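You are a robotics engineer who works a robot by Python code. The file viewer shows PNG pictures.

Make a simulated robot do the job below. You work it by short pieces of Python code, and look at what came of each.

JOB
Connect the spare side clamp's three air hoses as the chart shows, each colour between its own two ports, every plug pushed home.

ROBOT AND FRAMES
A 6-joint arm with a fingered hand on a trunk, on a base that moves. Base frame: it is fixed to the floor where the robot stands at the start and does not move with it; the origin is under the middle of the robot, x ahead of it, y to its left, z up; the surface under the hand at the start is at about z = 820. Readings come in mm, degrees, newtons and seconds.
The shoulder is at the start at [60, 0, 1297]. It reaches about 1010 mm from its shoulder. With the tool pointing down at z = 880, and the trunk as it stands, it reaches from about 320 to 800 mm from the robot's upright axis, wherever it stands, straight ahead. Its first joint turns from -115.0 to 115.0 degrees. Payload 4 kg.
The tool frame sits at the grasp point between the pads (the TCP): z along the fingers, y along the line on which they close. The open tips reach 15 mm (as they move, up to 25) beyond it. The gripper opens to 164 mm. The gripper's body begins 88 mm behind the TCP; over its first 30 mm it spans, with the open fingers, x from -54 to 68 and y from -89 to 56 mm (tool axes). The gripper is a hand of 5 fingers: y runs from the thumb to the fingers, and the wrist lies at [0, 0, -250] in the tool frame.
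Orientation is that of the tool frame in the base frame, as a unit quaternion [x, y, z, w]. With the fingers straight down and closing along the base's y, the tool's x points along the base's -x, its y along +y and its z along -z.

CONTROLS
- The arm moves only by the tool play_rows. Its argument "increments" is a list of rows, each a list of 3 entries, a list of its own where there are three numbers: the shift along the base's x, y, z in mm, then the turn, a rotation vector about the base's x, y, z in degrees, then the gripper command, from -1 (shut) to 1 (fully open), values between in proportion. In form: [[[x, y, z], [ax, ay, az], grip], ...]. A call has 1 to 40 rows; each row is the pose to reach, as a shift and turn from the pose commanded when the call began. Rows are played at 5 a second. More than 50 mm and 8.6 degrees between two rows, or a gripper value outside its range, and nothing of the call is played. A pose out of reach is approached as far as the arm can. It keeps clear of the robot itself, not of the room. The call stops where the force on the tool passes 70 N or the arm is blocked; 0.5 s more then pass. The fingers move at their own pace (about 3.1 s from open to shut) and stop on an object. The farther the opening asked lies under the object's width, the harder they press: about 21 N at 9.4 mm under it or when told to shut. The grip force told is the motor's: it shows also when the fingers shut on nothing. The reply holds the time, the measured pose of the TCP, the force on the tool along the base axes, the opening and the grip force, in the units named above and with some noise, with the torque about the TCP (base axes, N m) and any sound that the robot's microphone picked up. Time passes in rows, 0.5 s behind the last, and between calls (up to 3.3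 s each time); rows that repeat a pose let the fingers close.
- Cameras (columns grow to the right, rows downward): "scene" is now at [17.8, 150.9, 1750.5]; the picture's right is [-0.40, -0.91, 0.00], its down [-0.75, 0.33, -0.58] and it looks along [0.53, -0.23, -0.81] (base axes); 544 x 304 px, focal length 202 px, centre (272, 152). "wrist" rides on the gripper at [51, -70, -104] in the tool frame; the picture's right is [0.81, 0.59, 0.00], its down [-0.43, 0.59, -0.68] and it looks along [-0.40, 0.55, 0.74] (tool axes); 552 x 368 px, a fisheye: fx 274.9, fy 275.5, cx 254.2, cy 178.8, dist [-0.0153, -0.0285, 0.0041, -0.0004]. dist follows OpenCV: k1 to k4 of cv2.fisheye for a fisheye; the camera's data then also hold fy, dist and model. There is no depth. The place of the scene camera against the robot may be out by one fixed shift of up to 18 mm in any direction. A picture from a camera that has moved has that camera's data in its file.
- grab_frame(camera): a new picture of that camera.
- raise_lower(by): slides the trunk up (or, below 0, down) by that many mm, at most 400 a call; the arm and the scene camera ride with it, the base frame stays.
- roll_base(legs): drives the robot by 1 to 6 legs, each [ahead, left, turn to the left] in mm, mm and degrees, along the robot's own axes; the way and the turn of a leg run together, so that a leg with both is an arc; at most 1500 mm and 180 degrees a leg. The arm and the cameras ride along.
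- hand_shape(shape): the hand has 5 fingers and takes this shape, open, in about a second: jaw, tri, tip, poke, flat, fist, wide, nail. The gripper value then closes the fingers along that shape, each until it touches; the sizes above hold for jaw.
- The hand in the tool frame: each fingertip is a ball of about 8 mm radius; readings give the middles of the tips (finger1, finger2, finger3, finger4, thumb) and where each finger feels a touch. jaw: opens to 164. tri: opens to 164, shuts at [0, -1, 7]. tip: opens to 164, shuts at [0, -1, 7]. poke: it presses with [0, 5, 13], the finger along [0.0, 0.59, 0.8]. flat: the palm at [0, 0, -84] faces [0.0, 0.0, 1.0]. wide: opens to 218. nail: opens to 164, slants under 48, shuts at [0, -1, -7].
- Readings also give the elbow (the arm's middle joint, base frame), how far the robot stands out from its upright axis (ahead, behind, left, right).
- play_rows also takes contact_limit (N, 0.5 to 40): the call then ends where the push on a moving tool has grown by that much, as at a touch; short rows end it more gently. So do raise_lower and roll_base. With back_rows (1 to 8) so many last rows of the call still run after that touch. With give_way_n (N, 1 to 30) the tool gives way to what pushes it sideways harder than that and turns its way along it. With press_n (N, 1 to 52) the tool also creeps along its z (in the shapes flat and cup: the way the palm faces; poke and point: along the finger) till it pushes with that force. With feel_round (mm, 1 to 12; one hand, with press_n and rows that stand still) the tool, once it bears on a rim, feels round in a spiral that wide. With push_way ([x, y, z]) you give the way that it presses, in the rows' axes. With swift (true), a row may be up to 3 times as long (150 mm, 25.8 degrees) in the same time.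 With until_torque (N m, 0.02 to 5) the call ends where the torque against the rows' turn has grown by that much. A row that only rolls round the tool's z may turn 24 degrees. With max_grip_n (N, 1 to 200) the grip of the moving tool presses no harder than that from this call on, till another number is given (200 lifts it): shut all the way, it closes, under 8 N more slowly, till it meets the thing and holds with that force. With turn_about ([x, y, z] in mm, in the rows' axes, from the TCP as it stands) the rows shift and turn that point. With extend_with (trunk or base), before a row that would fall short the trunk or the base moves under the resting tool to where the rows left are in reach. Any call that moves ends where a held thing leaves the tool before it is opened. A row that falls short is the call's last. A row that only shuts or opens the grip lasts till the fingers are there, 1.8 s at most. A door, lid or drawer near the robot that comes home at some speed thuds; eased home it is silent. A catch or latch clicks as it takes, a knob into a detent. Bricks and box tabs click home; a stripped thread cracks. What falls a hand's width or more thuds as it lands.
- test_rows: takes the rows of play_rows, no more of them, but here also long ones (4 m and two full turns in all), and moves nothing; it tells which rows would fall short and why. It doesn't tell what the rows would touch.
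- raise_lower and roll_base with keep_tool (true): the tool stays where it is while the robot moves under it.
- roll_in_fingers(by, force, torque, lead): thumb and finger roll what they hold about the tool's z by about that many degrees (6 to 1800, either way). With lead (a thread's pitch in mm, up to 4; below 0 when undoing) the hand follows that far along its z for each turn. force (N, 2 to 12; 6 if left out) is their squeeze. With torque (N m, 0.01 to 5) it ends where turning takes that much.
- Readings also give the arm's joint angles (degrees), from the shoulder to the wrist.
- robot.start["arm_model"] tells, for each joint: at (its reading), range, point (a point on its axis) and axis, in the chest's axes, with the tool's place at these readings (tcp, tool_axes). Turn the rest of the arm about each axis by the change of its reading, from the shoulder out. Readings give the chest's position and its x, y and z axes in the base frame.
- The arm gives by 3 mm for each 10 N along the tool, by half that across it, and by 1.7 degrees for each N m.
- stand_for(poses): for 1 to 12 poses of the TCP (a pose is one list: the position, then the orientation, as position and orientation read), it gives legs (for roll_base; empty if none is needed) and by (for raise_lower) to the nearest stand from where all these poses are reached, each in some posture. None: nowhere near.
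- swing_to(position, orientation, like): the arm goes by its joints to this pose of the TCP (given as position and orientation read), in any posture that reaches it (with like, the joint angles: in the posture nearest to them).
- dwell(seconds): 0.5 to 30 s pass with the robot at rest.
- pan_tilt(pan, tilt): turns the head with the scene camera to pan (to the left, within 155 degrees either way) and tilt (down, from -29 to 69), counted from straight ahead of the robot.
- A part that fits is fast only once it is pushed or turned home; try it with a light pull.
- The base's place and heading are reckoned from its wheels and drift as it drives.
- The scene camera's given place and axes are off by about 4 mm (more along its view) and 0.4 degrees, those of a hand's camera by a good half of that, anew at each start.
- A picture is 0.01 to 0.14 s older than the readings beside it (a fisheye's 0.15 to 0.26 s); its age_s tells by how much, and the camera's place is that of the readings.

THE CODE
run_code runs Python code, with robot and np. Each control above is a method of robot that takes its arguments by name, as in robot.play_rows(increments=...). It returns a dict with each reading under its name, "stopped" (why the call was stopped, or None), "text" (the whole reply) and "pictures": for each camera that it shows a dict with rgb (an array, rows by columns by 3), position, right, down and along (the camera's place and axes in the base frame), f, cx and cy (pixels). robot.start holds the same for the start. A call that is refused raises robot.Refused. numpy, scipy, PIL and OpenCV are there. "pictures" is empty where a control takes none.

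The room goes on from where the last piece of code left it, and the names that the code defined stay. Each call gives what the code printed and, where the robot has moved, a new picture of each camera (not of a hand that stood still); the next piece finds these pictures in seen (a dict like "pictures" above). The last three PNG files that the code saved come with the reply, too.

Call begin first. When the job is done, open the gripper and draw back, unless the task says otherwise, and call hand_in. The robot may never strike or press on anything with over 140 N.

Request:
begin()

```text
The code runs in /workdir/runs/start0.
time: 0.0
position: [373.4, -358.7, 1163.1]
orientation: [0.0, 1.0, 0.0, 0.0]
force: [0.6, -0.1, 0.2]
torque: [-0.01, -0.02, 0.02]
gripper_width: 163.9
finger_force: 0.1
shape: jaw
fingertips: [[84.4, -27.8, 6.5], [52.9, 72.7, 7.0], [-53.2, 72.4, 6.6], [-85.1, -27.6, 6.4], [0.4, -89.7, 7.1]]
joint angles: [48.9, 15.3, 0.0, 111.8, 0.0, 52.9, -138.9]
elbow: [146.2, -96.6, 1627.0]
trunk travel left (down, up): [-825.0, 165.0]
robot x, y, heading: [2.4, -0.9, 0.1]
stands out: [471.0, 308.0, 308.0, 458.0]
chest position: [1.3, 0.2, 1296.5]
chest axes: [[1.0, 0.0, -0.0007], [0.0, 1.0, 0.0004], [0.0007, -0.0004, 1.0]]
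head pan, tilt: [-23.8, 54.5]
at 0 s; pictures: scene, wrist
```

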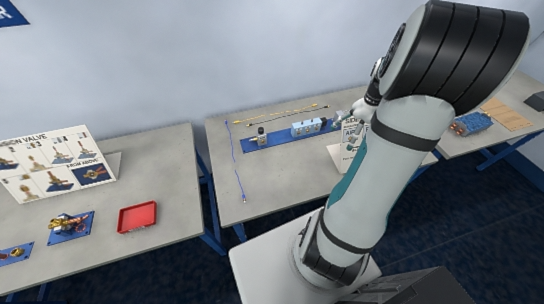

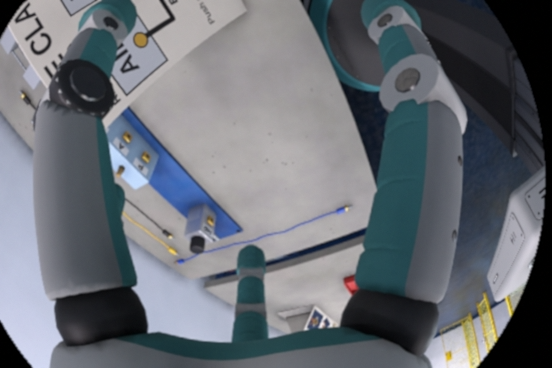

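```python
import numpy as np, cv2, json
from PIL import Image
print(robot.start.keys())
print(robot.start['arm_model'])
for k,p in robot.start['pictures'].items():
    print(k,{a:b for a,b in p.items() if a!='rgb'})
def save(p,name,scale=2,crop=None):
    im=p['rgb']
    if crop: im=im[crop[1]:crop[3],crop[0]:crop[2]]
    im=cv2.resize(im,None,fx=scale,fy=scale,interpolation=cv2.INTER_CUBIC)
    Image.fromarray(im).save(name)
save(robot.start['pictures']['scene'],'a.png',4,(180,60,480,260))
save(robot.start['pictures']['wrist'],'b.png',2)
print([m for m in dir(robot) if not m.startswith('_')])
```

```text
dict_keys(['stopped', 'text', 'time', 'position', 'orientation', 'force', 'torque', 'gripper_width', 'finger_force', 'shape', 'fingertips', 'joint angles', 'elbow', 'trunk travel left (down, up)', 'robot x, y, heading', 'stands out', 'chest position', 'chest axes', 'head pan, tilt', 'pictures', 'arm_model'])
{'at': [48.89, 15.28, 0.0, 111.79, -0.01, 52.93, -138.88], 'range': [[-112.0, 112.0], [-18.0, 155.0], [0.0, 0.0], [2.0, 147.0], [-164.0, 164.0], [-81.0, 81.0], [-172.0, 172.0]], 'point': [[59.1, 0.4, -99.6], [59.1, 0.5, 0.4], [77.3, -20.5, 102.5], [144.7, -97.8, 330.5], [228.0, -193.3, 283.7], [372.4, -358.6, 118.2], [372.4, -358.6, 48.2]], 'axis': [[0.0007, -0.0004, -1.0], [0.7535, 0.6575, 0.0003], [0.0, 0.0, 0.0], [0.7535, 0.6575, 0.0003], [0.525, -0.6014, -0.6022], [0.7534, 0.6576, 0.0001], [0.0006, -0.0005, -1.0]], 'slides': [False, False, False, False, False, False, False], 'tcp': [372.5, -358.7, -131.9], 'tool_axes': [[-1.0, 0.0, -0.0006], [0.0, 1.0, -0.0005], [0.0006, -0.0005, -1.0]]}
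scene {'position': array([  17.8,  150.9, 1750.5]), 'right': array([-0.4039, -0.9148,  0.    ]), 'down': array([-0.7453,  0.3291, -0.5798]), 'along': array([ 0.5304, -0.2341, -0.8147]), 'f': 202.2, 'cx': 272.0, 'cy': 152.0, 'age_s': 0.041}
wrist {'position': array([ 324.5, -431.1, 1269.1]), 'right': array([-0.8091,  0.5876,  0.0013]), 'down': array([0.4332, 0.595 , 0.677 ]), 'along': array([ 0.397 ,  0.5483, -0.736 ]), 'f': 274.9, 'cx': 254.2, 'cy': 178.8, 'fy': 275.5, 'dist': array([-0.0153, -0.0285,  0.0041, -0.0004]), 'model': 'fisheye', 'age_s': 0.174}
['Refused', 'start']
at 0 s; pictures: a.png, b.png
```

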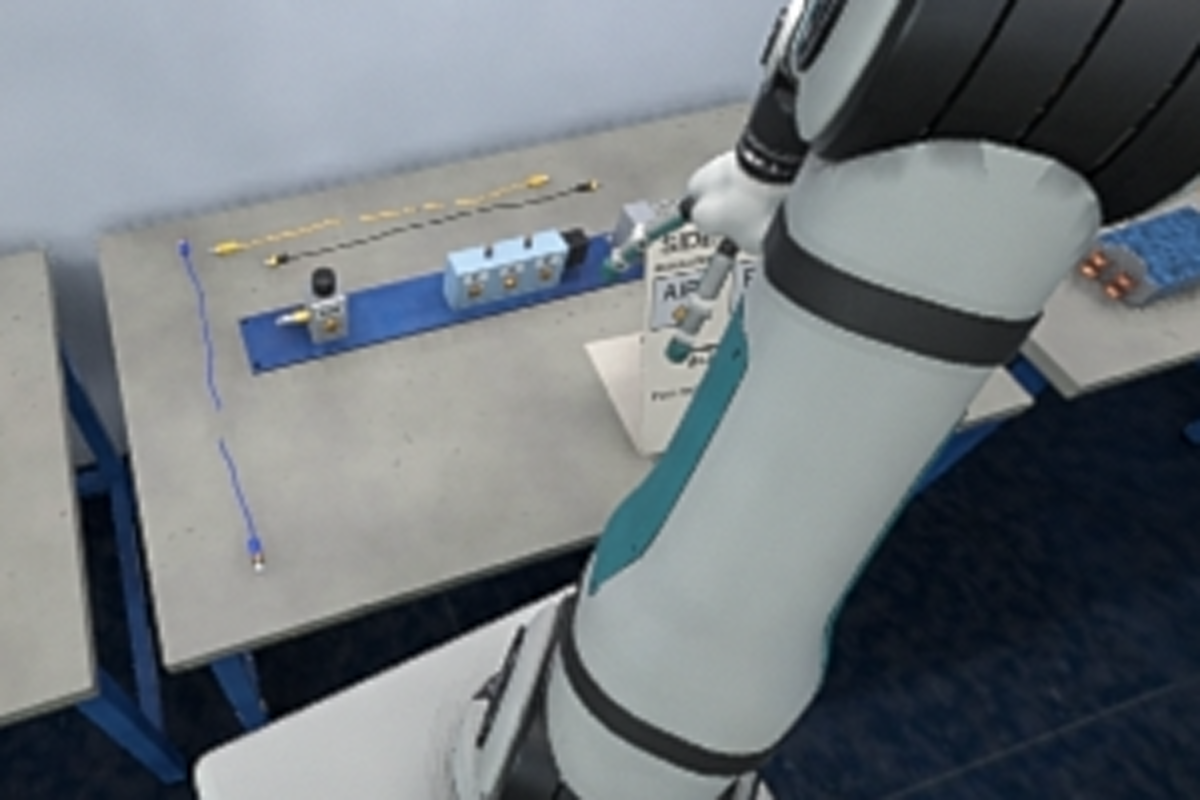

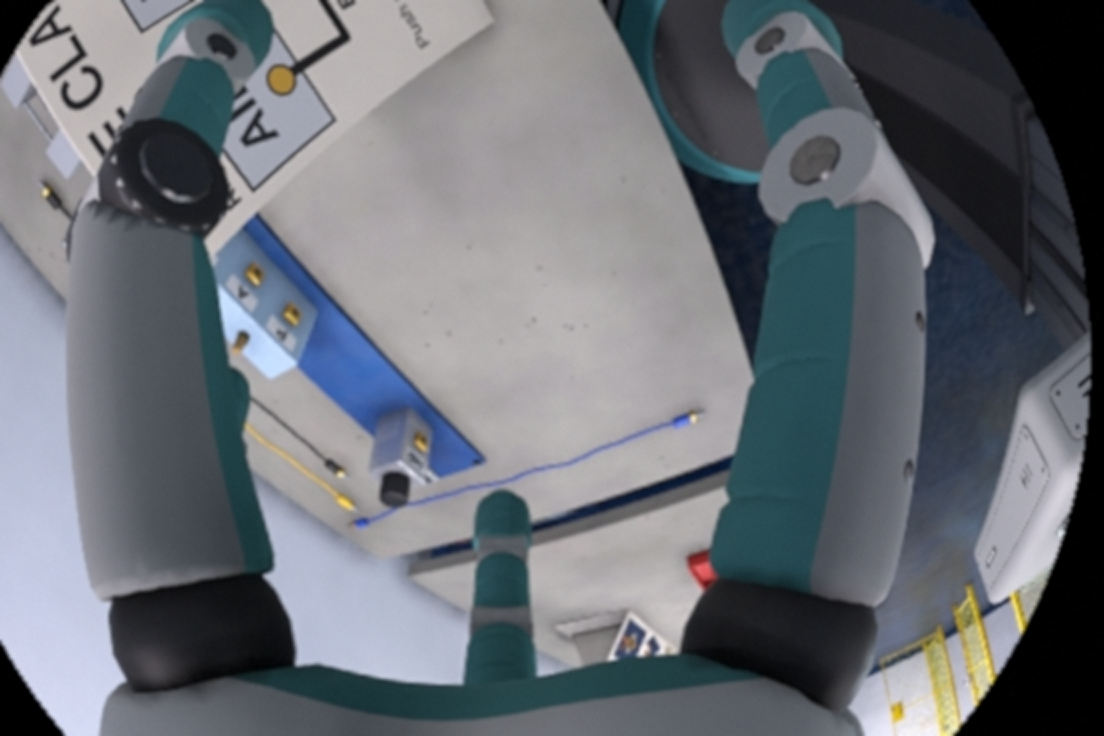

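```python
from scipy.spatial.transform import Rotation as R, Slerp
np.set_printoptions(precision=1,suppress=True,linewidth=160)
def ray(p,u,v):
    if p.get('model')=='fisheye':
        K=np.array([[p['f'],0,p['cx']],[0,p['fy'],p['cy']],[0,0,1.]])
        x=(u-p['cx'])/p['f'];y=(v-p['cy'])/p['fy']
        td=np.hypot(x,y);k=p['dist'];t=td
        for i in range(20):
            f=t*(1+k[0]*t**2+k[1]*t**4+k[2]*t**6+k[3]*t**8)-td
            df=1+3*k[0]*t**2+5*k[1]*t**4+7*k[2]*t**6+9*k[3]*t**8
            t-=f/df
        s=np.sin(t)/max(td,1e-9)
        d=np.array([x*s,y*s,np.cos(t)])
    else:
        d=np.array([(u-p['cx'])/p['f'],(v-p['cy'])/p['f'],1.])
    d=d[0]*np.array(p['right'])+d[1]*np.array(p['down'])+d[2]*np.array(p['along'])
    return np.array(p['position'],float),d/np.linalg.norm(d)
def onplane(p,u,v,z=820,ax=2):
    o,d=ray(p,u,v);return o+d*(z-o[ax])/d[ax]
def proj(p,X):
    X=np.asarray(X,float)-np.array(p['position'])
    x=X@np.array(p['right']);y=X@np.array(p['down']);z=X@np.array(p['along'])
    if p.get('model')=='fisheye':
        r=np.hypot(x,y);t=np.arctan2(r,z);k=p['dist']
        td=t*(1+k[0]*t**2+k[1]*t**4+k[2]*t**6+k[3]*t**8)
        s=td/np.maximum(r,1e-9)
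        return np.stack([p['cx']+p['f']*x*s,p['cy']+p['fy']*y*s],-1)
    return np.stack([p['cx']+p['f']*x/z,p['cy']+p['f']*y/z],-1)
def tri(obs):
    A=np.zeros((3,3));b=np.zeros(3)
    for p,u,v in obs:
        o,d=ray(p,u,v);M=np.eye(3)-np.outer(d,d);A+=M;b+=M@o
    X=np.linalg.solve(A,b)
    return X,[np.round(proj(p,X)-[u,v],1).tolist() for p,u,v in obs]
S0=robot.start['pictures']['scene'];W0=robot.start['pictures']['wrist']
def s(u,v): return 180+(u+.5)/4-.5,60+(v+.5)/4-.5
for n,(u,v) in dict(bl1=(184,245),bl2=(258,560),y1=(225,248),y2=(540,182),k1=(275,261),k2=(588,186),pl1=(240,320),pl2=(255,375),tc1=(165,668),tc2=(100,235),tc3=(1033,402),ch1=(640,455),ch2=(585,343)).items():
    print(n,onplane(S0,*s(u,v)))
for n,(a,b) in dict(bl1=((184,245),(361,523)),bl2=((258,560),(690,418)),y1=((225,248),(345,502)),k1=((275,261),(336,468)),pl2=((255,375),(484,462)),ch=((640,455),(494,22)),air=((330,325),(421,443)),P=((476,291),(291,315)),A=((512,281),(254,274))).items():
    print(n,tri([(S0,*s(*a)),(W0,(b[0]+.5)/2-.5,(b[1]+.5)/2-.5)]))
```

```text
bl1 [964.1  54.8 820. ]
bl2 [419.4 121.1 820. ]
y1 [931.6  -2.7 820. ]
y2 [ 863.1 -537.4  820. ]
k1 [873.4 -65.5 820. ]
k2 [ 821.9 -606.3  820. ]
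pl1 [782.9  22.2 820. ]
pl2 [679.9  34.6 820. ]
tc1 [341.1 258.2 820. ]
tc2 [1039.8  171.6  820. ]
tc3 [ 205.6 -927.7  820. ]
ch1 [ 354.  -385.8  820. ]
ch2 [ 540.8 -420.5  820. ]
bl1 (array([969.4,  53.1, 823. ]), [[-0.1, -1.0], [1.3, -1.2]])
bl2 (array([429.8, 122.1, 819.1]), [[-0.9, -1.7], [2.4, -2.6]])
y1 (array([940.1,  -5.2, 822.2]), [[-0.1, -1.3], [1.8, -1.6]])
k1 (array([886.9, -69.4, 816.8]), [[-0.1, -1.3], [2.0, -1.8]])
pl2 (array([692.6,  32.8, 820.6]), [[-0.5, -1.8], [2.8, -2.8]])
ch (array([ 363.7, -391.8,  807. ]), [[-0.8, -0.6], [1.7, -2.5]])
air (array([694.8, -85.7, 866.8]), [[-0.3, -1.4], [2.4, -2.3]])
P (array([ 669.2, -303.8,  866.4]), [[-0.3, -1.5], [3.4, -3.0]])
A (array([ 662.2, -359.7,  867.7]), [[-0.2, -1.2], [2.9, -2.6]])
at 0 s; pictures: none, as the robot has not moved
```

```python
class St: pass
st=St(); st.r=robot.start; st.grip=1.0
st.p=np.array(robot.start['position'],float); st.R=R.from_quat(robot.start['orientation'])
def brief(r):
    ks=['time','position','orientation','force','torque','gripper_width','finger_force','stopped']
    print(' | '.join(f"{k}:{r.get(k)}" for k in ks))
    for l in r['text'].split('\n'):
        if any(w in l.lower() for w in ['sound','touch','short','heard','click','felt','left the']): print('   >>',l)
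def upd(r,show=True):
    st.r=r
    if show: brief(r)
    return r
def sync():
    st.p=np.array(st.r['position'],float); st.R=R.from_quat(st.r['orientation'])
def rows_to(p,Rt=None,grip=None,step=30,astep=7,hold=0):
    p=np.array(p,float);Rt=st.R if Rt is None else Rt
    d=p-st.p;rv=(Rt*st.R.inv()).as_rotvec(degrees=True)
    n=int(max(1,np.ceil(np.linalg.norm(d)/step),np.ceil(np.linalg.norm(rv)/astep)))
    g=st.grip if grip is None else grip
    rows=[[(d*i/n).tolist(),(rv*i/n).tolist(),float(g)] for i in range(1,n+1)]
    return rows+[rows[-1]]*hold
def go(p=None,Rt=None,grip=None,step=30,astep=7,hold=0,show=True,**kw):
    p=st.p.copy() if p is None else np.array(p,float);Rt=st.R if Rt is None else Rt
    rows=rows_to(p,Rt,grip,step,astep,hold)
    if len(rows)>40:
        pm=(st.p+p)/2;Rm=R.from_rotvec((Rt*st.R.inv()).as_rotvec()/2)*st.R
        r=go(pm,Rm,grip,step,astep,0,False,**kw)
        if r['stopped']: brief(r);return r
        return go(p,Rt,grip,step,astep,hold,show,**kw)
    r=robot.play_rows(increments=rows,**kw)
    if grip is not None: st.grip=grip
    upd(r,show)
    if r['stopped'] or any(k in kw for k in ['press_n','give_way_n']) or np.linalg.norm(np.array(r['position'])-p)>8: sync()
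    else: st.p=p;st.R=Rt
    return r
def grab(c='wrist'):
    r=robot.grab_frame(camera=c);return r['pictures'][c]
r=go([450,50,1163])
print(r['text'])
r=robot.pan_tilt(pan=-45,tilt=50)
S1=grab('scene');save(S1,'a.png',3)
```

```text
time:3.9 | position:[451.7, 49.4, 1164.6] | orientation:[0.0, 1.0, 0.0, -0.001] | force:[0.3, 0.1, -0.4] | torque:[0.0, 0.03, -0.04] | gripper_width:163.9 | finger_force:0.0 | stopped:None
time: 3.9
position: [451.7, 49.4, 1164.6]
orientation: [0.0, 1.0, 0.0, -0.001]
force: [0.3, 0.1, -0.4]
torque: [0.0, 0.03, -0.04]
gripper_width: 163.9
finger_force: 0.0
shape: jaw
fingertips: [[84.4, -27.8, 6.5], [52.9, 72.7, 7.0], [-53.2, 72.4, 6.6], [-85.1, -27.6, 6.4], [0.4, -89.7, 7.1]]
joint angles: [-7.2, 3.4, 0.0, 127.0, 0.0, 49.6, -82.9]
elbow: [119.7, 7.3, 1650.3]
joints allow a turn about the tool's z of: [250.0, -90.0]
trunk travel left (down, up): [-825.0, 165.0]
robot x, y, heading: [2.4, -0.9, 0.1]
stands out: [547.0, 308.0, 308.0, 308.0]
chest position: [1.4, 1.9, 1296.1]
chest axes: [[1.0, 0.0, -0.0008], [0.0, 1.0, -0.001], [0.0008, 0.001, 1.0]]
head pan, tilt: [-23.8, 54.5]
at 5 s; pictures: scene, wrist, a.png
```

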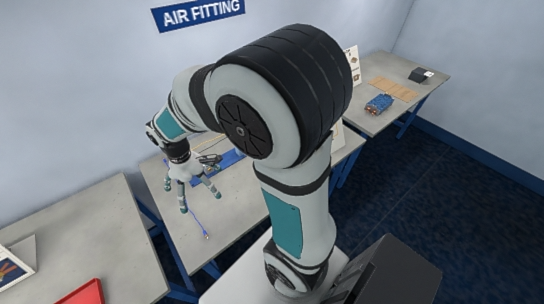

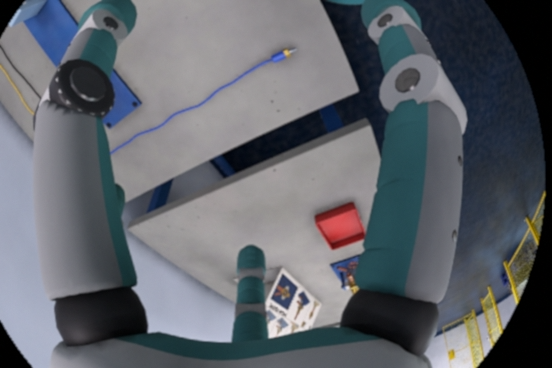

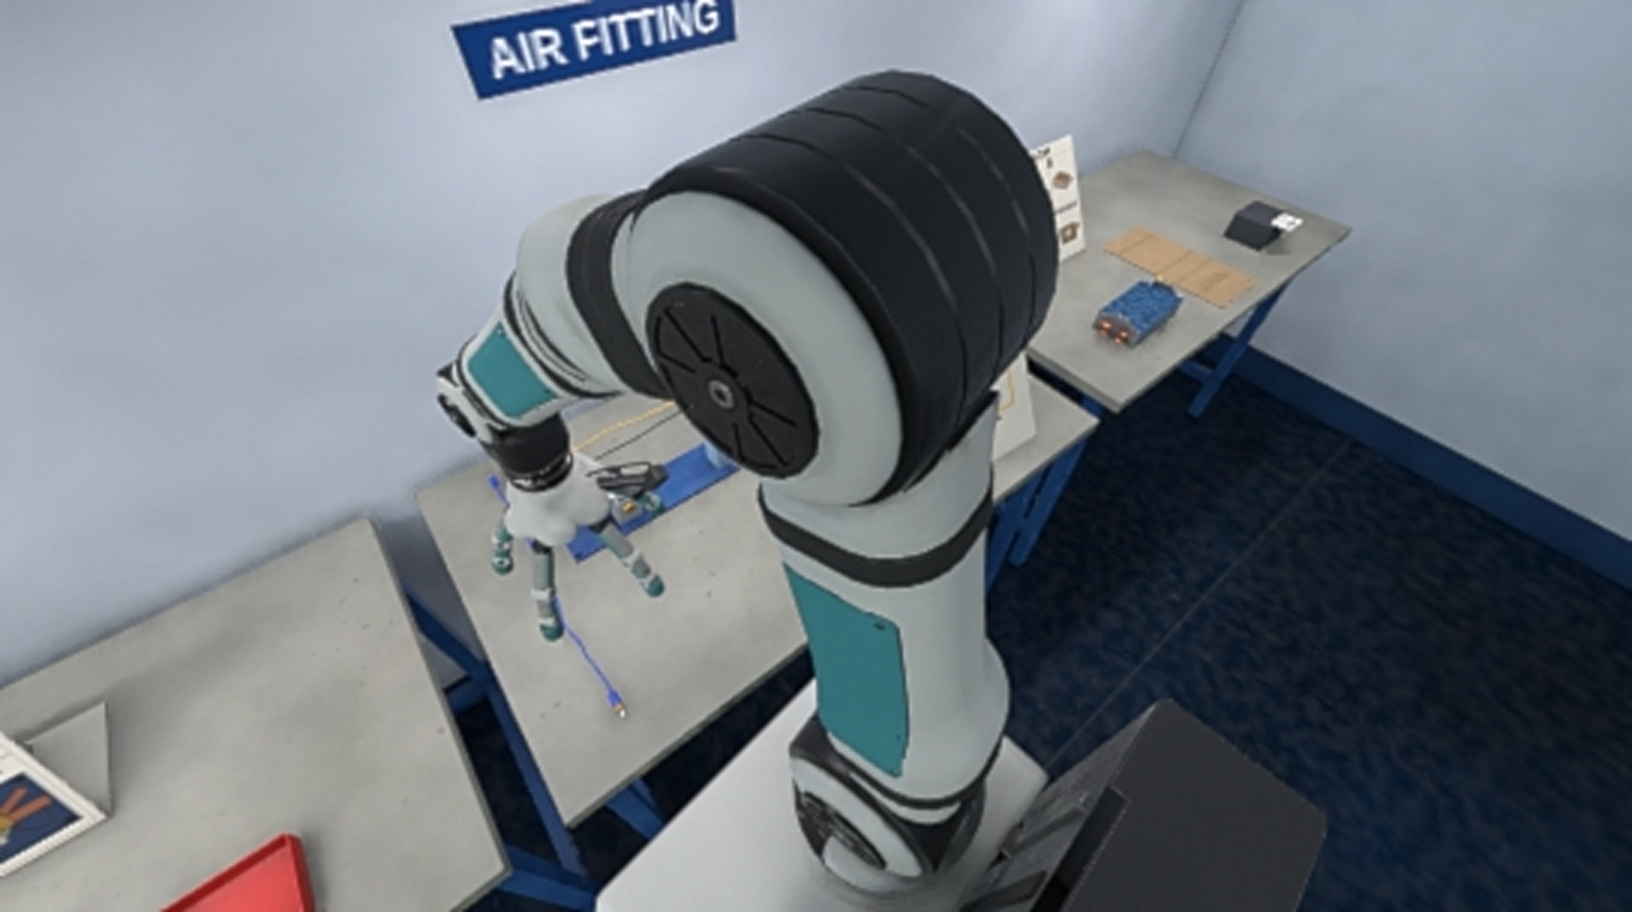

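```python
R0=R.from_quat([0,1,0,0])
def Rz(a): return R.from_euler('z',a,degrees=True)
def Ry(a): return R.from_euler('y',a,degrees=True)
def Rx(a): return R.from_euler('x',a,degrees=True)
go([380,-300,1170],Rz(-30)*R0)
r=go([200,-520,1140],Rz(-60)*R0)
print(r['joint angles'])
W1=grab();save(W1,'a.png',2)
```

```text
time:8.7 | position:[381.1, -299.9, 1171.9] | orientation:[0.259, 0.966, -0.001, 0.0] | force:[0.0, 0.7, 0.0] | torque:[0.01, 0.01, -0.02] | gripper_width:163.9 | finger_force:0.1 | stopped:None
time:11.3 | position:[199.6, -520.5, 1142.4] | orientation:[0.498, 0.867, 0.002, 0.0] | force:[-1.1, -0.4, -0.1] | torque:[-0.02, 0.02, 0.0] | gripper_width:163.9 | finger_force:0.0 | stopped:None
[75.1, 25.8, 0.0, 100.1, 0.2, 54.4, -105.4]
at 11 s; pictures: scene, wrist, a.png
```

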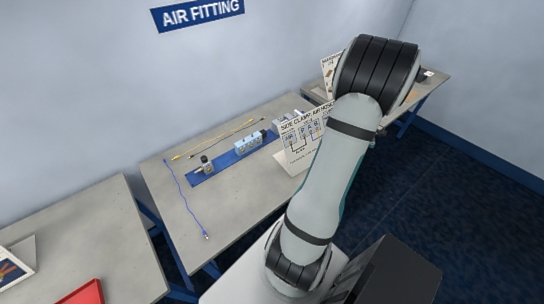

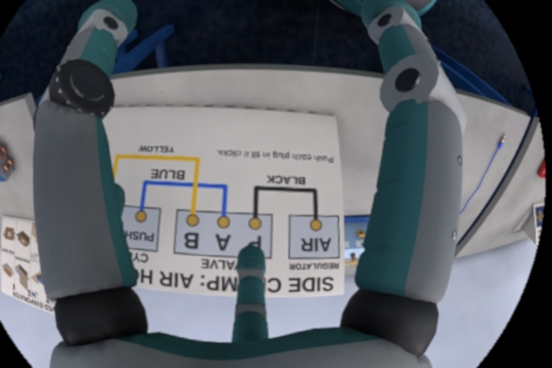

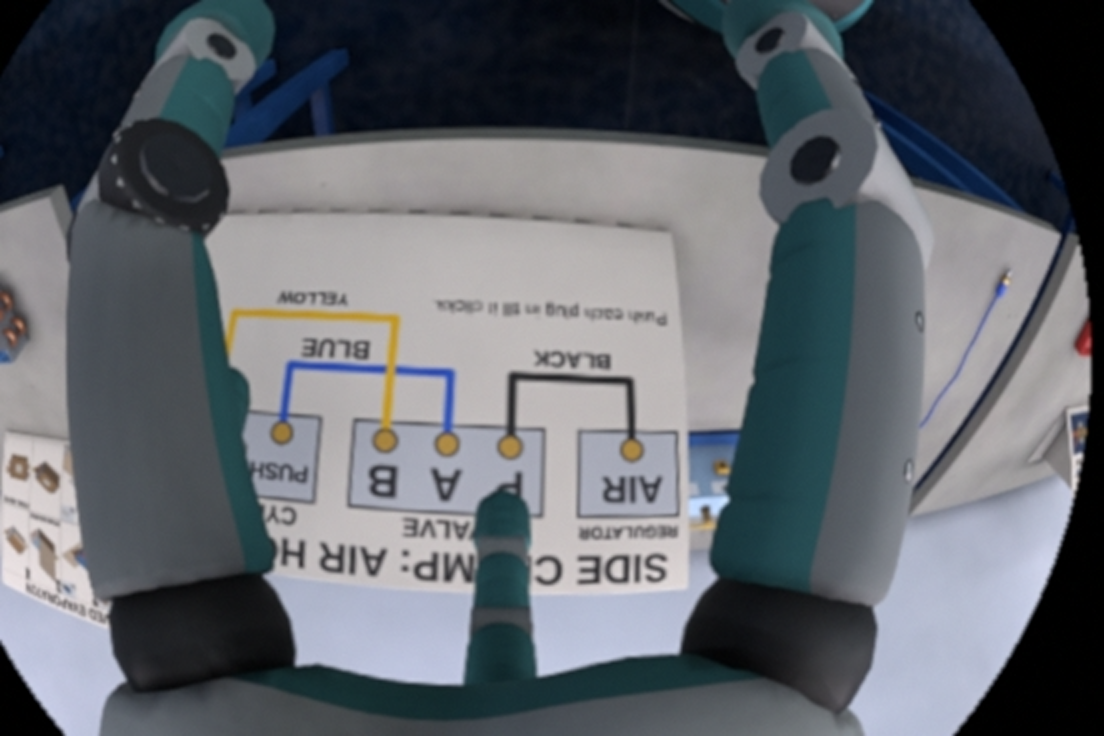

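```python
r=go([190,-640,1140])
W2=grab()
def savew(p,name,scale=2,crop=None):
    im=p['rgb']
    if crop: im=im[crop[1]:crop[3],crop[0]:crop[2]]
    im=cv2.resize(im,None,fx=scale,fy=scale,interpolation=cv2.INTER_CUBIC)
    Image.fromarray(im[::-1,::-1]).save(name)
savew(W2,'a.png',3,(60,60,450,330))
S2=grab('scene');save(S2,'b.png',5,(140,70,380,250))
```

```text
time:12.9 | position:[189.9, -639.6, 1141.4] | orientation:[0.498, 0.867, 0.003, -0.001] | force:[0.1, 0.1, 0.1] | torque:[-0.05, 0.02, 0.0] | gripper_width:163.9 | finger_force:0.0 | stopped:None
at 13 s; pictures: scene, wrist, a.png, b.png
```

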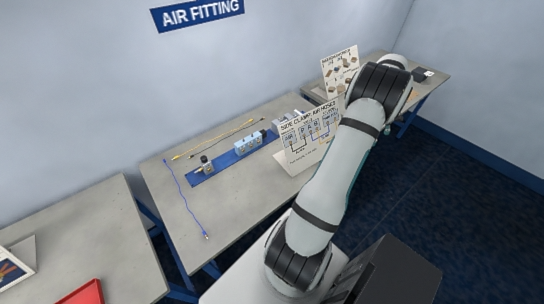

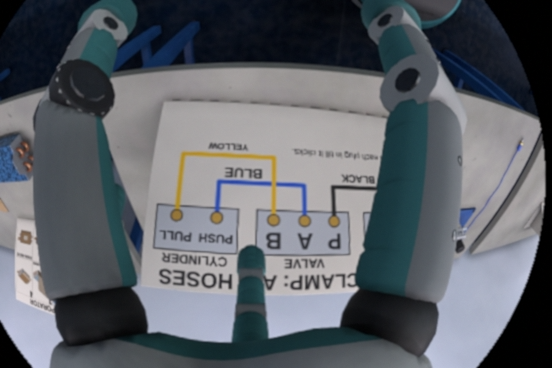

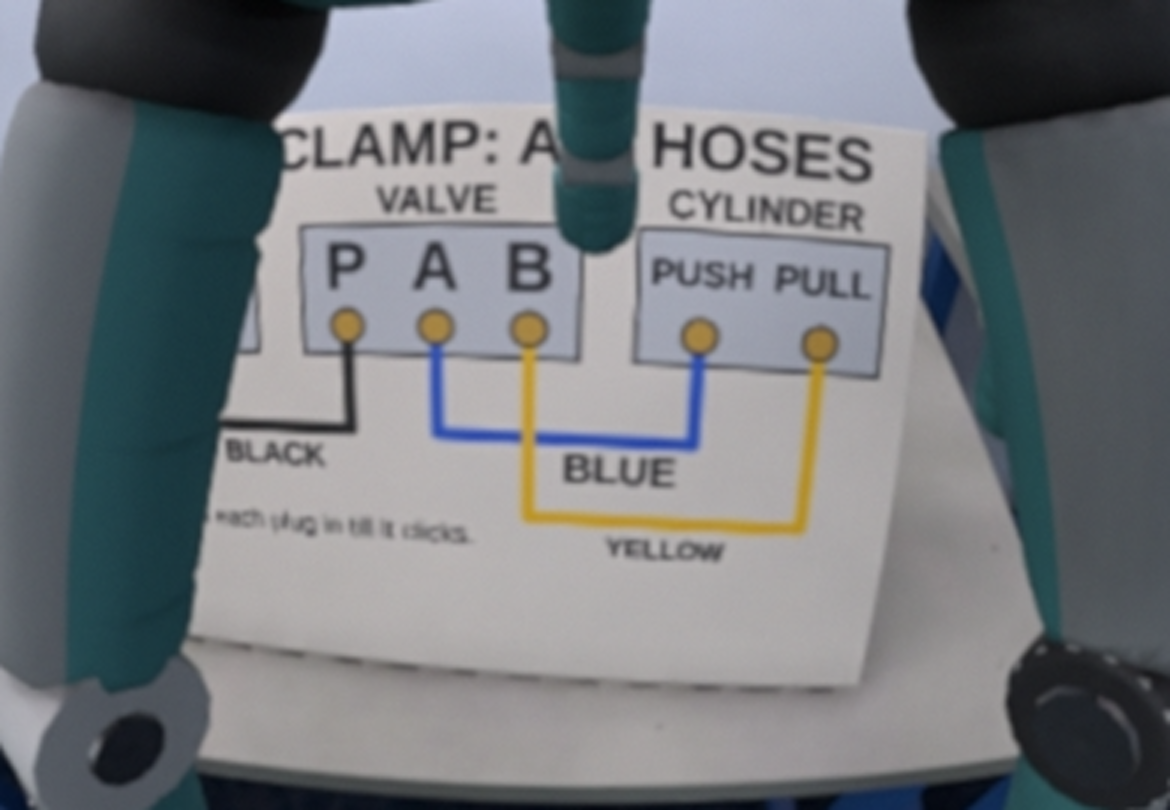

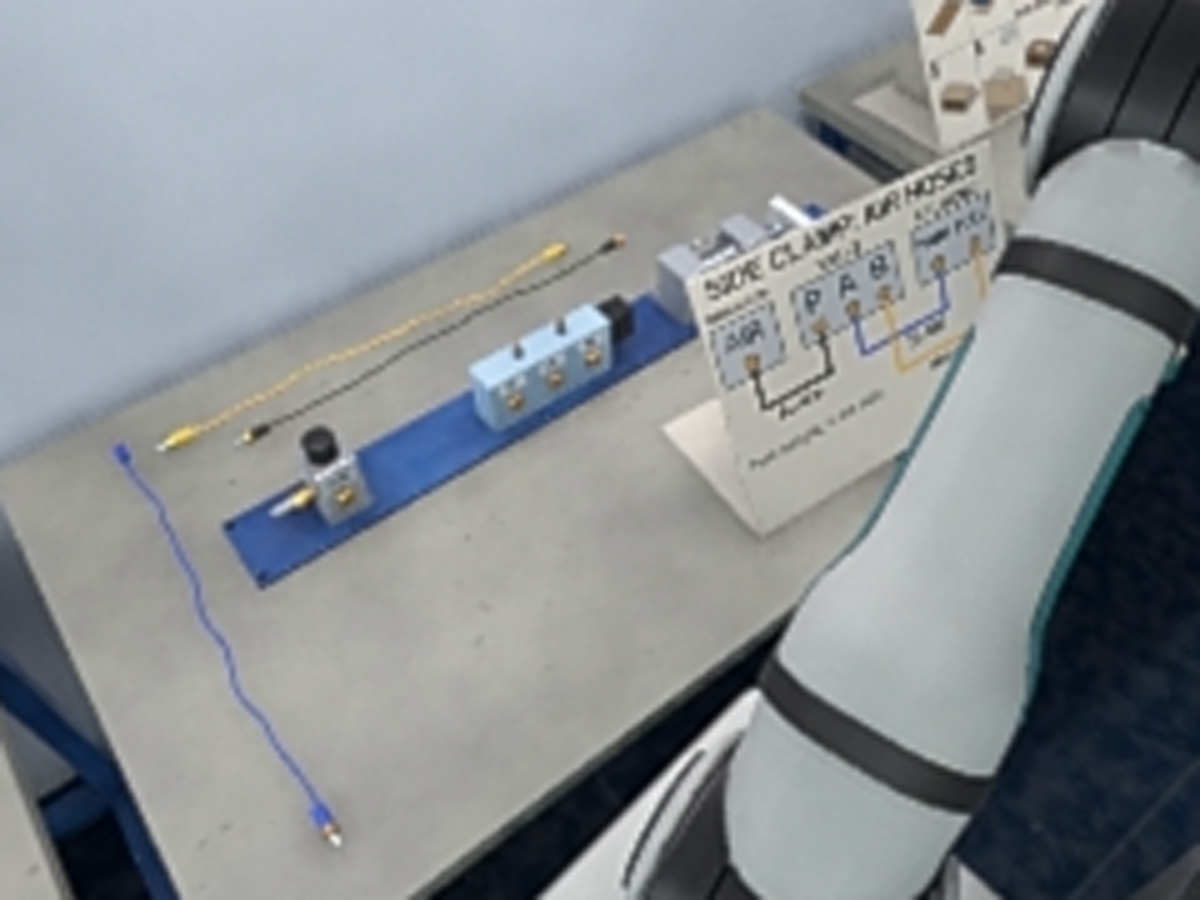

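```python
def px(u,v,scale,crop=(0,0,0,0)): return crop[0]+(u+.5)/scale-.5,crop[1]+(v+.5)/scale-.5
def pxw(u,v,scale,crop=(0,0,552,368)): return crop[2]-(u+.5)/scale-.5,crop[3]-(v+.5)/scale-.5
c2=(140,70,380,250);cw=(60,60,450,330)
print('TL',tri([(W1,*px(690,590,2)),(S2,*px(688,277,5,c2))]))
print('BL',tri([(W1,*px(672,232,2)),(S2,*px(762,537,5,c2))]))
print('TR',tri([(W2,*pxw(925,130,3,cw)),(S2,*px(990,140,5,c2))]))
print('BR',onplane(W2,*pxw(858,685,3,cw)))
print('rear',onplane(S2,*px(662,428,5,c2)))
print('edge',onplane(W2,*pxw(600,790,3,cw)),onplane(W1,*px(700,150,2)))
print('far corner',onplane(S2,*px(762,110,5,c2)))
```

```text
TL (array([ 501.8, -413.3, 1092.1]), [[0.8, -1.5], [0.0, -0.5]])
BL (array([ 358.7, -385.9,  821.6]), [[0.4, -2.5], [-0.4, -0.8]])
TR (array([ 421.1, -817. , 1092.6]), [[3.0, -3.3], [0.6, -1.1]])
BR [ 291.6 -809.7  820. ]
rear [ 540.5 -415.7  820. ]
edge [ 249.7 -652.5  820. ] [ 283.9 -364.7  820. ]
far corner [ 892.3 -995.   820. ]
at 13 s; pictures: none, as the robot has not moved
```

```python
go([200,-600,1190],show=False)
go([420,-300,1190],show=False)
go([560,-100,1150],Rz(-150)*R0,show=False)
r=go([560,-100,1150],Rz(-244)*R0)
print(r['joint angles'],r['stands out'])
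W3=grab();savew(W3,'a.png',2)
```

```text
time:24.7 | position:[559.9, -100.7, 1151.0] | orientation:[0.848, -0.53, -0.002, -0.001] | force:[0.5, 0.1, -0.4] | torque:[-0.02, 0.02, 0.03] | gripper_width:163.9 | finger_force:0.1 | stopped:None
[11.5, 20.7, 0.0, 106.0, 0.2, 53.3, 142.4] [675.0, 308.0, 308.0, 308.0]
at 25 s; pictures: scene, wrist, a.png
```

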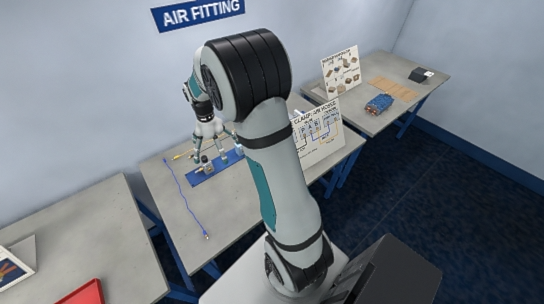

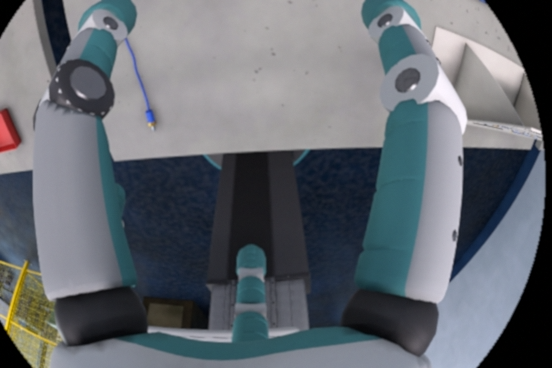

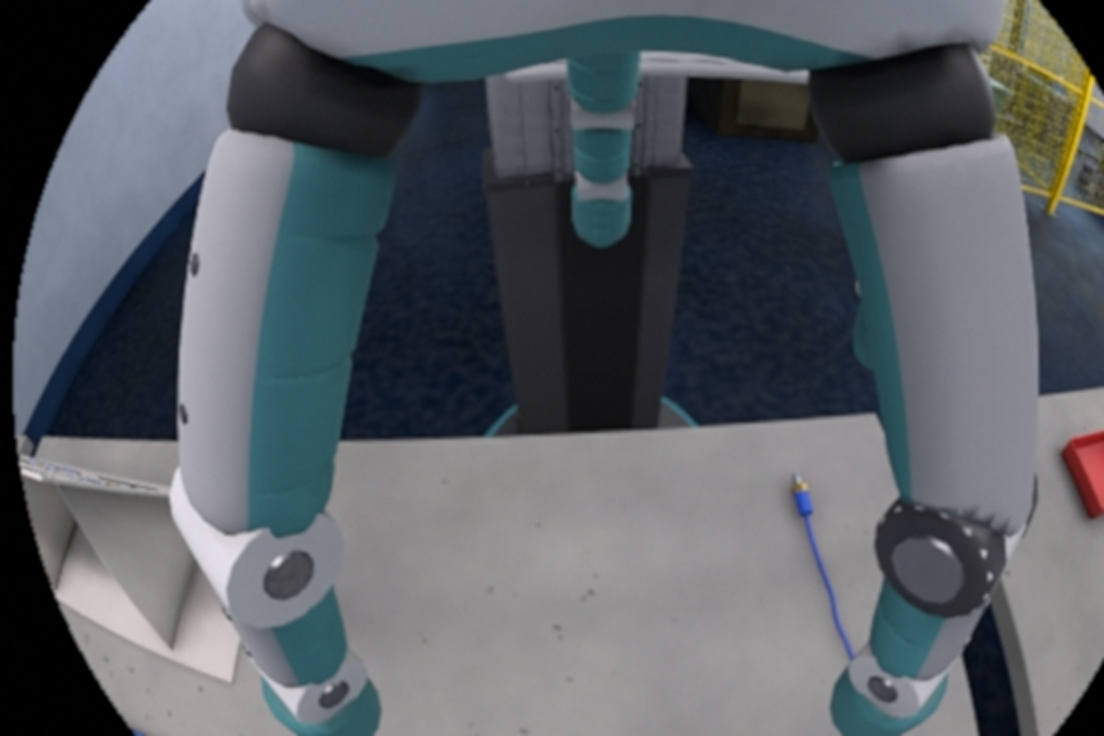

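```python
r=go([560,-100,1050],Ry(25)*Rz(-244)*R0)
print(r['joint angles'],r['stands out'])
W4=grab();savew(W4,'a.png',2)
```

```text
time:26.0 | position:[559.6, -99.1, 1049.9] | orientation:[0.827, -0.518, -0.185, 0.116] | force:[-0.9, -0.4, -0.8] | torque:[-0.04, 0.02, -0.01] | gripper_width:163.9 | finger_force:0.0 | stopped:None
[9.4, 46.0, 0.0, 85.1, -4.2, 73.8, 146.8] [722.0, 308.0, 308.0, 308.0]
at 26 s; pictures: scene, wrist, a.png
```

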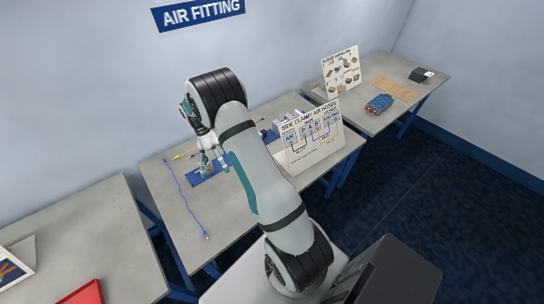

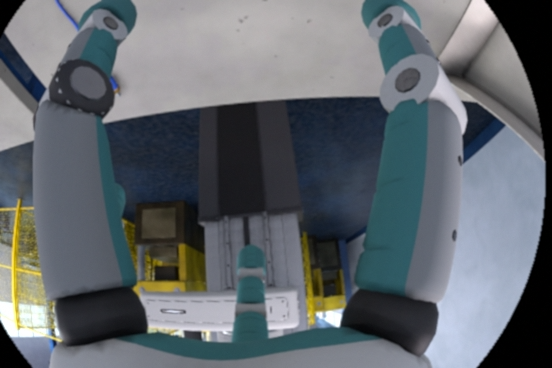

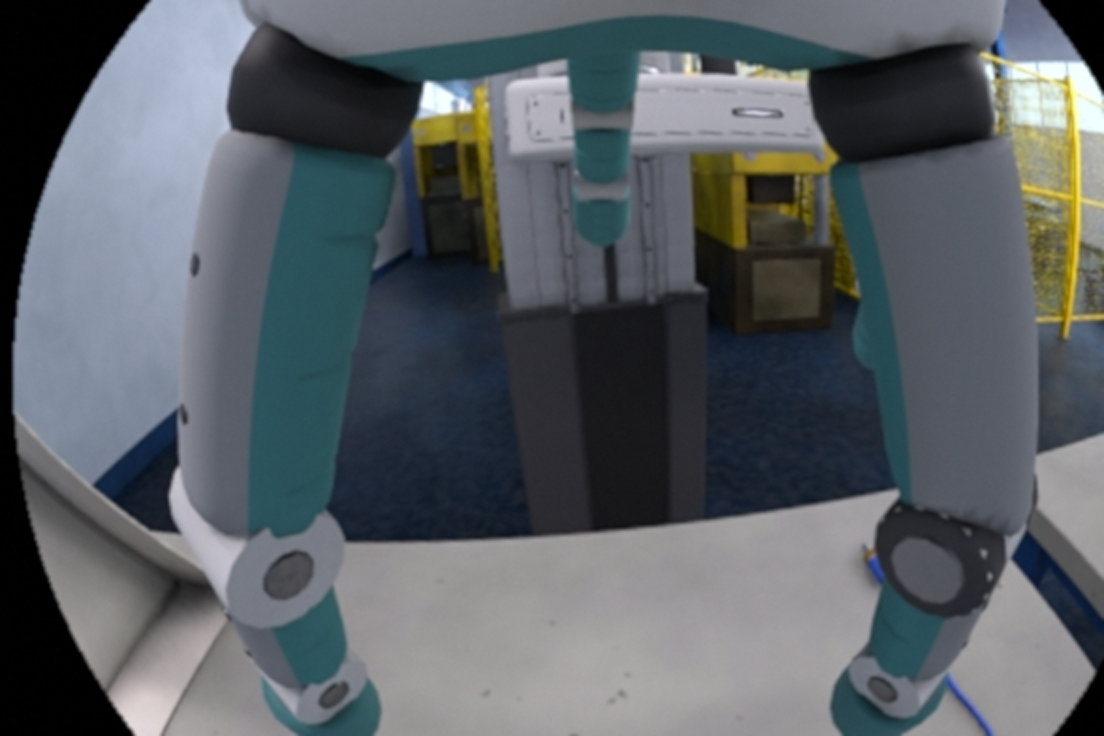

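```python
print('col top L',tri([(W3,*pxw(488,178,2)),(W4,*pxw(503,312,2))]))
print('col top R',tri([(W3,*pxw(690,168,2)),(W4,*pxw(706,292,2))]))
print('chest lower L',tri([(W3,*pxw(497,77,2)),(W4,*pxw(508,156,2))]))
for x in (150,180,210): print(x,onplane(W4,*pxw(508,156,2),z=x,ax=0),onplane(W4,*pxw(508,82,2),z=x,ax=0),onplane(W4,*pxw(820,150,2),z=x,ax=0))
for z in (1150,1180,1200): print(z,onplane(S0,230,250,z=z),onplane(S0,320,210,z=z))
print('edge',onplane(W3,*pxw(877,412,2)),onplane(W3,*pxw(600,428,2)),onplane(W3,*pxw(345,440,2)))
go([540,-100,1100],Rz(-244)*R0,show=False)
r=go([520,-120,1040],Rz(-60)*R0)
W5=grab();savew(W5,'a.png',2)
```

```text
col top L (array([ -55.5, -137.6,  916.5]), [[0.3, -0.0], [-0.2, 0.0]])
col top R (array([-41.6, 149.4, 915.4]), [[0.2, 0.0], [-0.2, 0.0]])
chest lower L (array([ 157. , -111.9, 1121.8]), [[-1.0, 0.1], [0.9, -0.1]])
150 [ 150.  -110.1 1122. ] [ 150.  -103.9 1194.7] [ 150.   220.8 1117. ]
180 [ 180.  -110.4 1121.2] [ 180.  -104.5 1189.9] [ 180.   201.8 1116.5]
210 [ 210.  -110.6 1120.5] [ 210.  -105.1 1185. ] [ 210.   182.8 1116.1]
1150 [ 156.5  214.2 1150. ] [ 152.9  -67.5 1150. ]
1180 [ 149.6  211.  1180. ] [ 146.2  -56.6 1180. ]
1200 [ 144.9  208.9 1200. ] [ 141.7  -49.4 1200. ]
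edge [357.9 262.7 820. ] [319.2 -48.5 820. ] [ 293.6 -315.2  820. ]
time:28.5 | position:[536.0, -107.2, 1090.1] | orientation:[-0.66, 0.751, 0.006, 0.009] | force:[0.8, -0.2, -0.6] | torque:[0.01, -0.01, 0.01] | gripper_width:163.9 | finger_force:0.0 | stopped:None
   >> out of reach, approached as far as the arm can: row 6 (row 6: joint 6 at its end (1 is at the shoulder); short by 3.0 mm and 8.0 degrees)
at 28 s; pictures: scene, wrist, a.png
```

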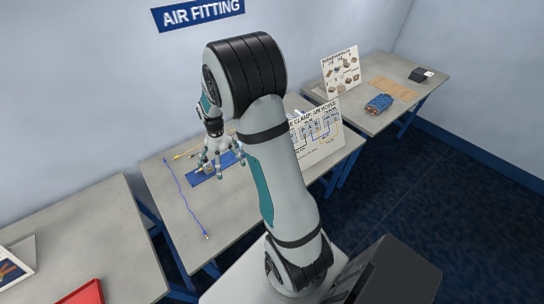

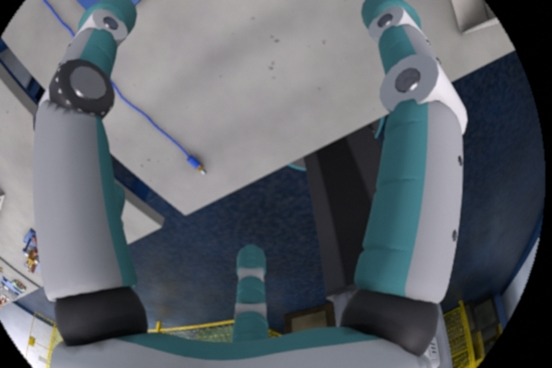

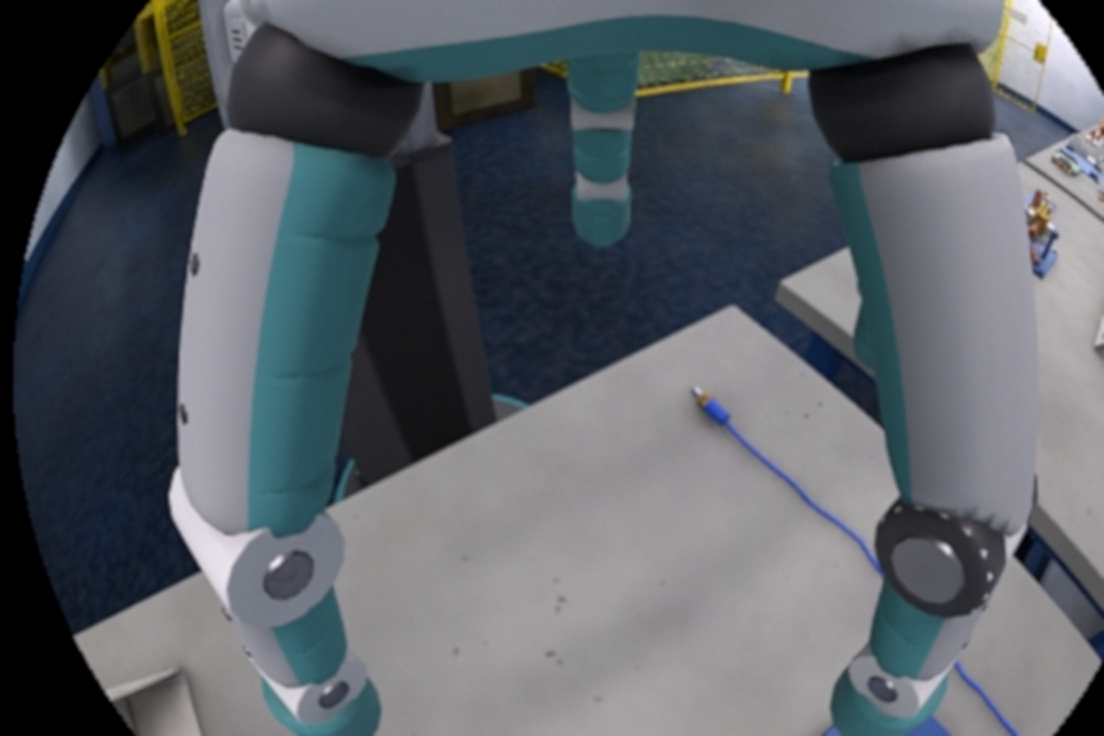

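```python
go([530,-110,1090],Rz(-170)*R0,show=False)
go([530,-110,1060],Rz(-60)*R0,show=False)
r=upd(robot.hand_shape(shape='nail'));print(r['fingertips'])
r=go([560,-100,980],Rz(-60)*R0)
print(r['joint angles'])
W5=grab();savew(W5,'a.png',2)
```

```text
time:36.4 | position:[528.5, -109.8, 1059.5] | orientation:[0.497, 0.868, -0.001, 0.0] | force:[-0.3, -0.2, 0.6] | torque:[0.01, -0.03, 0.03] | gripper_width:163.9 | finger_force:0.1 | stopped:None
[[109.1, -35.2, -7.5], [52.9, 72.7, 7.0], [-53.2, 72.4, 6.6], [-108.6, -36.1, -8.3], [0.4, -89.7, 7.1]]
time:37.5 | position:[559.2, -98.8, 978.5] | orientation:[0.497, 0.868, -0.001, -0.001] | force:[-0.1, 0.0, -0.2] | torque:[-0.01, 0.02, 0.04] | gripper_width:163.8 | finger_force:0.2 | stopped:None
[11.2, 39.1, 0.0, 107.6, -0.3, 33.5, -41.4]
at 37 s; pictures: scene, wrist, a.png
```

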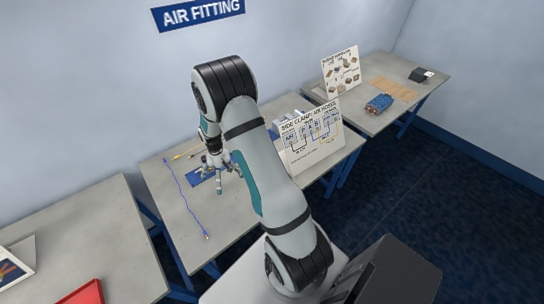

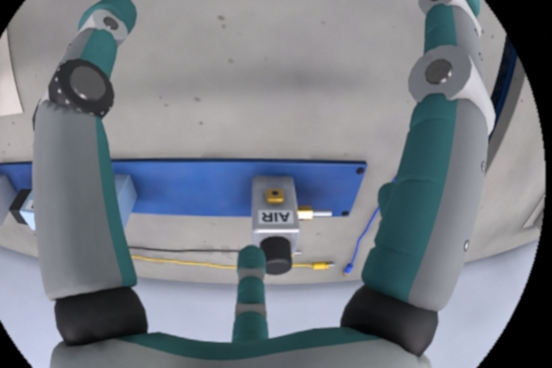

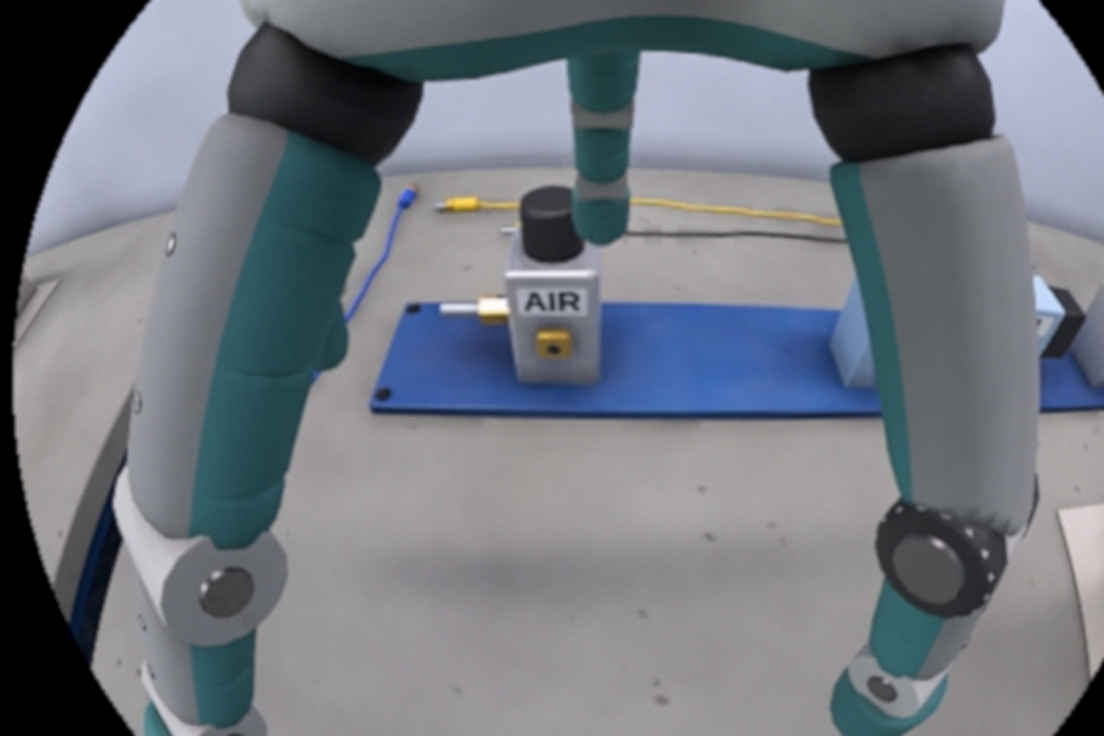

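```python
for g in (-0.4,-0.6,-0.75,-0.85,-1):
    r=go(grip=g,hold=2,show=False);print(g,r['gripper_width'],r['fingertips'])
    if g==-0.6: Wa=grab();savew(Wa,'a.png',2)
Wb=grab();savew(Wb,'b.png',2)
```

```text
-0.4 49.5 [[113.2, -37.2, -11.5], [19.7, 26.0, -6.6], [-19.1, 25.4, -7.1], [-112.9, -36.6, -10.8], [0.6, -32.8, -5.6]]
-0.6 32.7 [[113.2, -37.2, -11.5], [14.1, 19.2, -7.2], [-13.6, 18.2, -7.4], [-112.9, -36.6, -10.8], [-0.1, -24.3, -8.6]]
-0.75 20.4 [[109.9, -34.8, -8.0], [10.5, 12.8, -8.9], [-9.6, 12.0, -9.4], [-109.5, -35.4, -7.8], [0.7, -17.4, -9.2]]
-0.85 12.4 [[109.5, -36.4, -7.7], [7.5, 11.0, -8.4], [-7.9, 11.1, -7.7], [-109.5, -36.0, -8.6], [0.3, -14.1, -7.3]]
-1 0.1 [[100.7, -33.1, -0.8], [5.4, 4.4, -6.7], [-6.2, 4.5, -5.7], [-101.7, -33.6, -2.0], [0.5, -4.5, -7.0]]
at 46 s; pictures: scene, wrist, a.png, b.png
```

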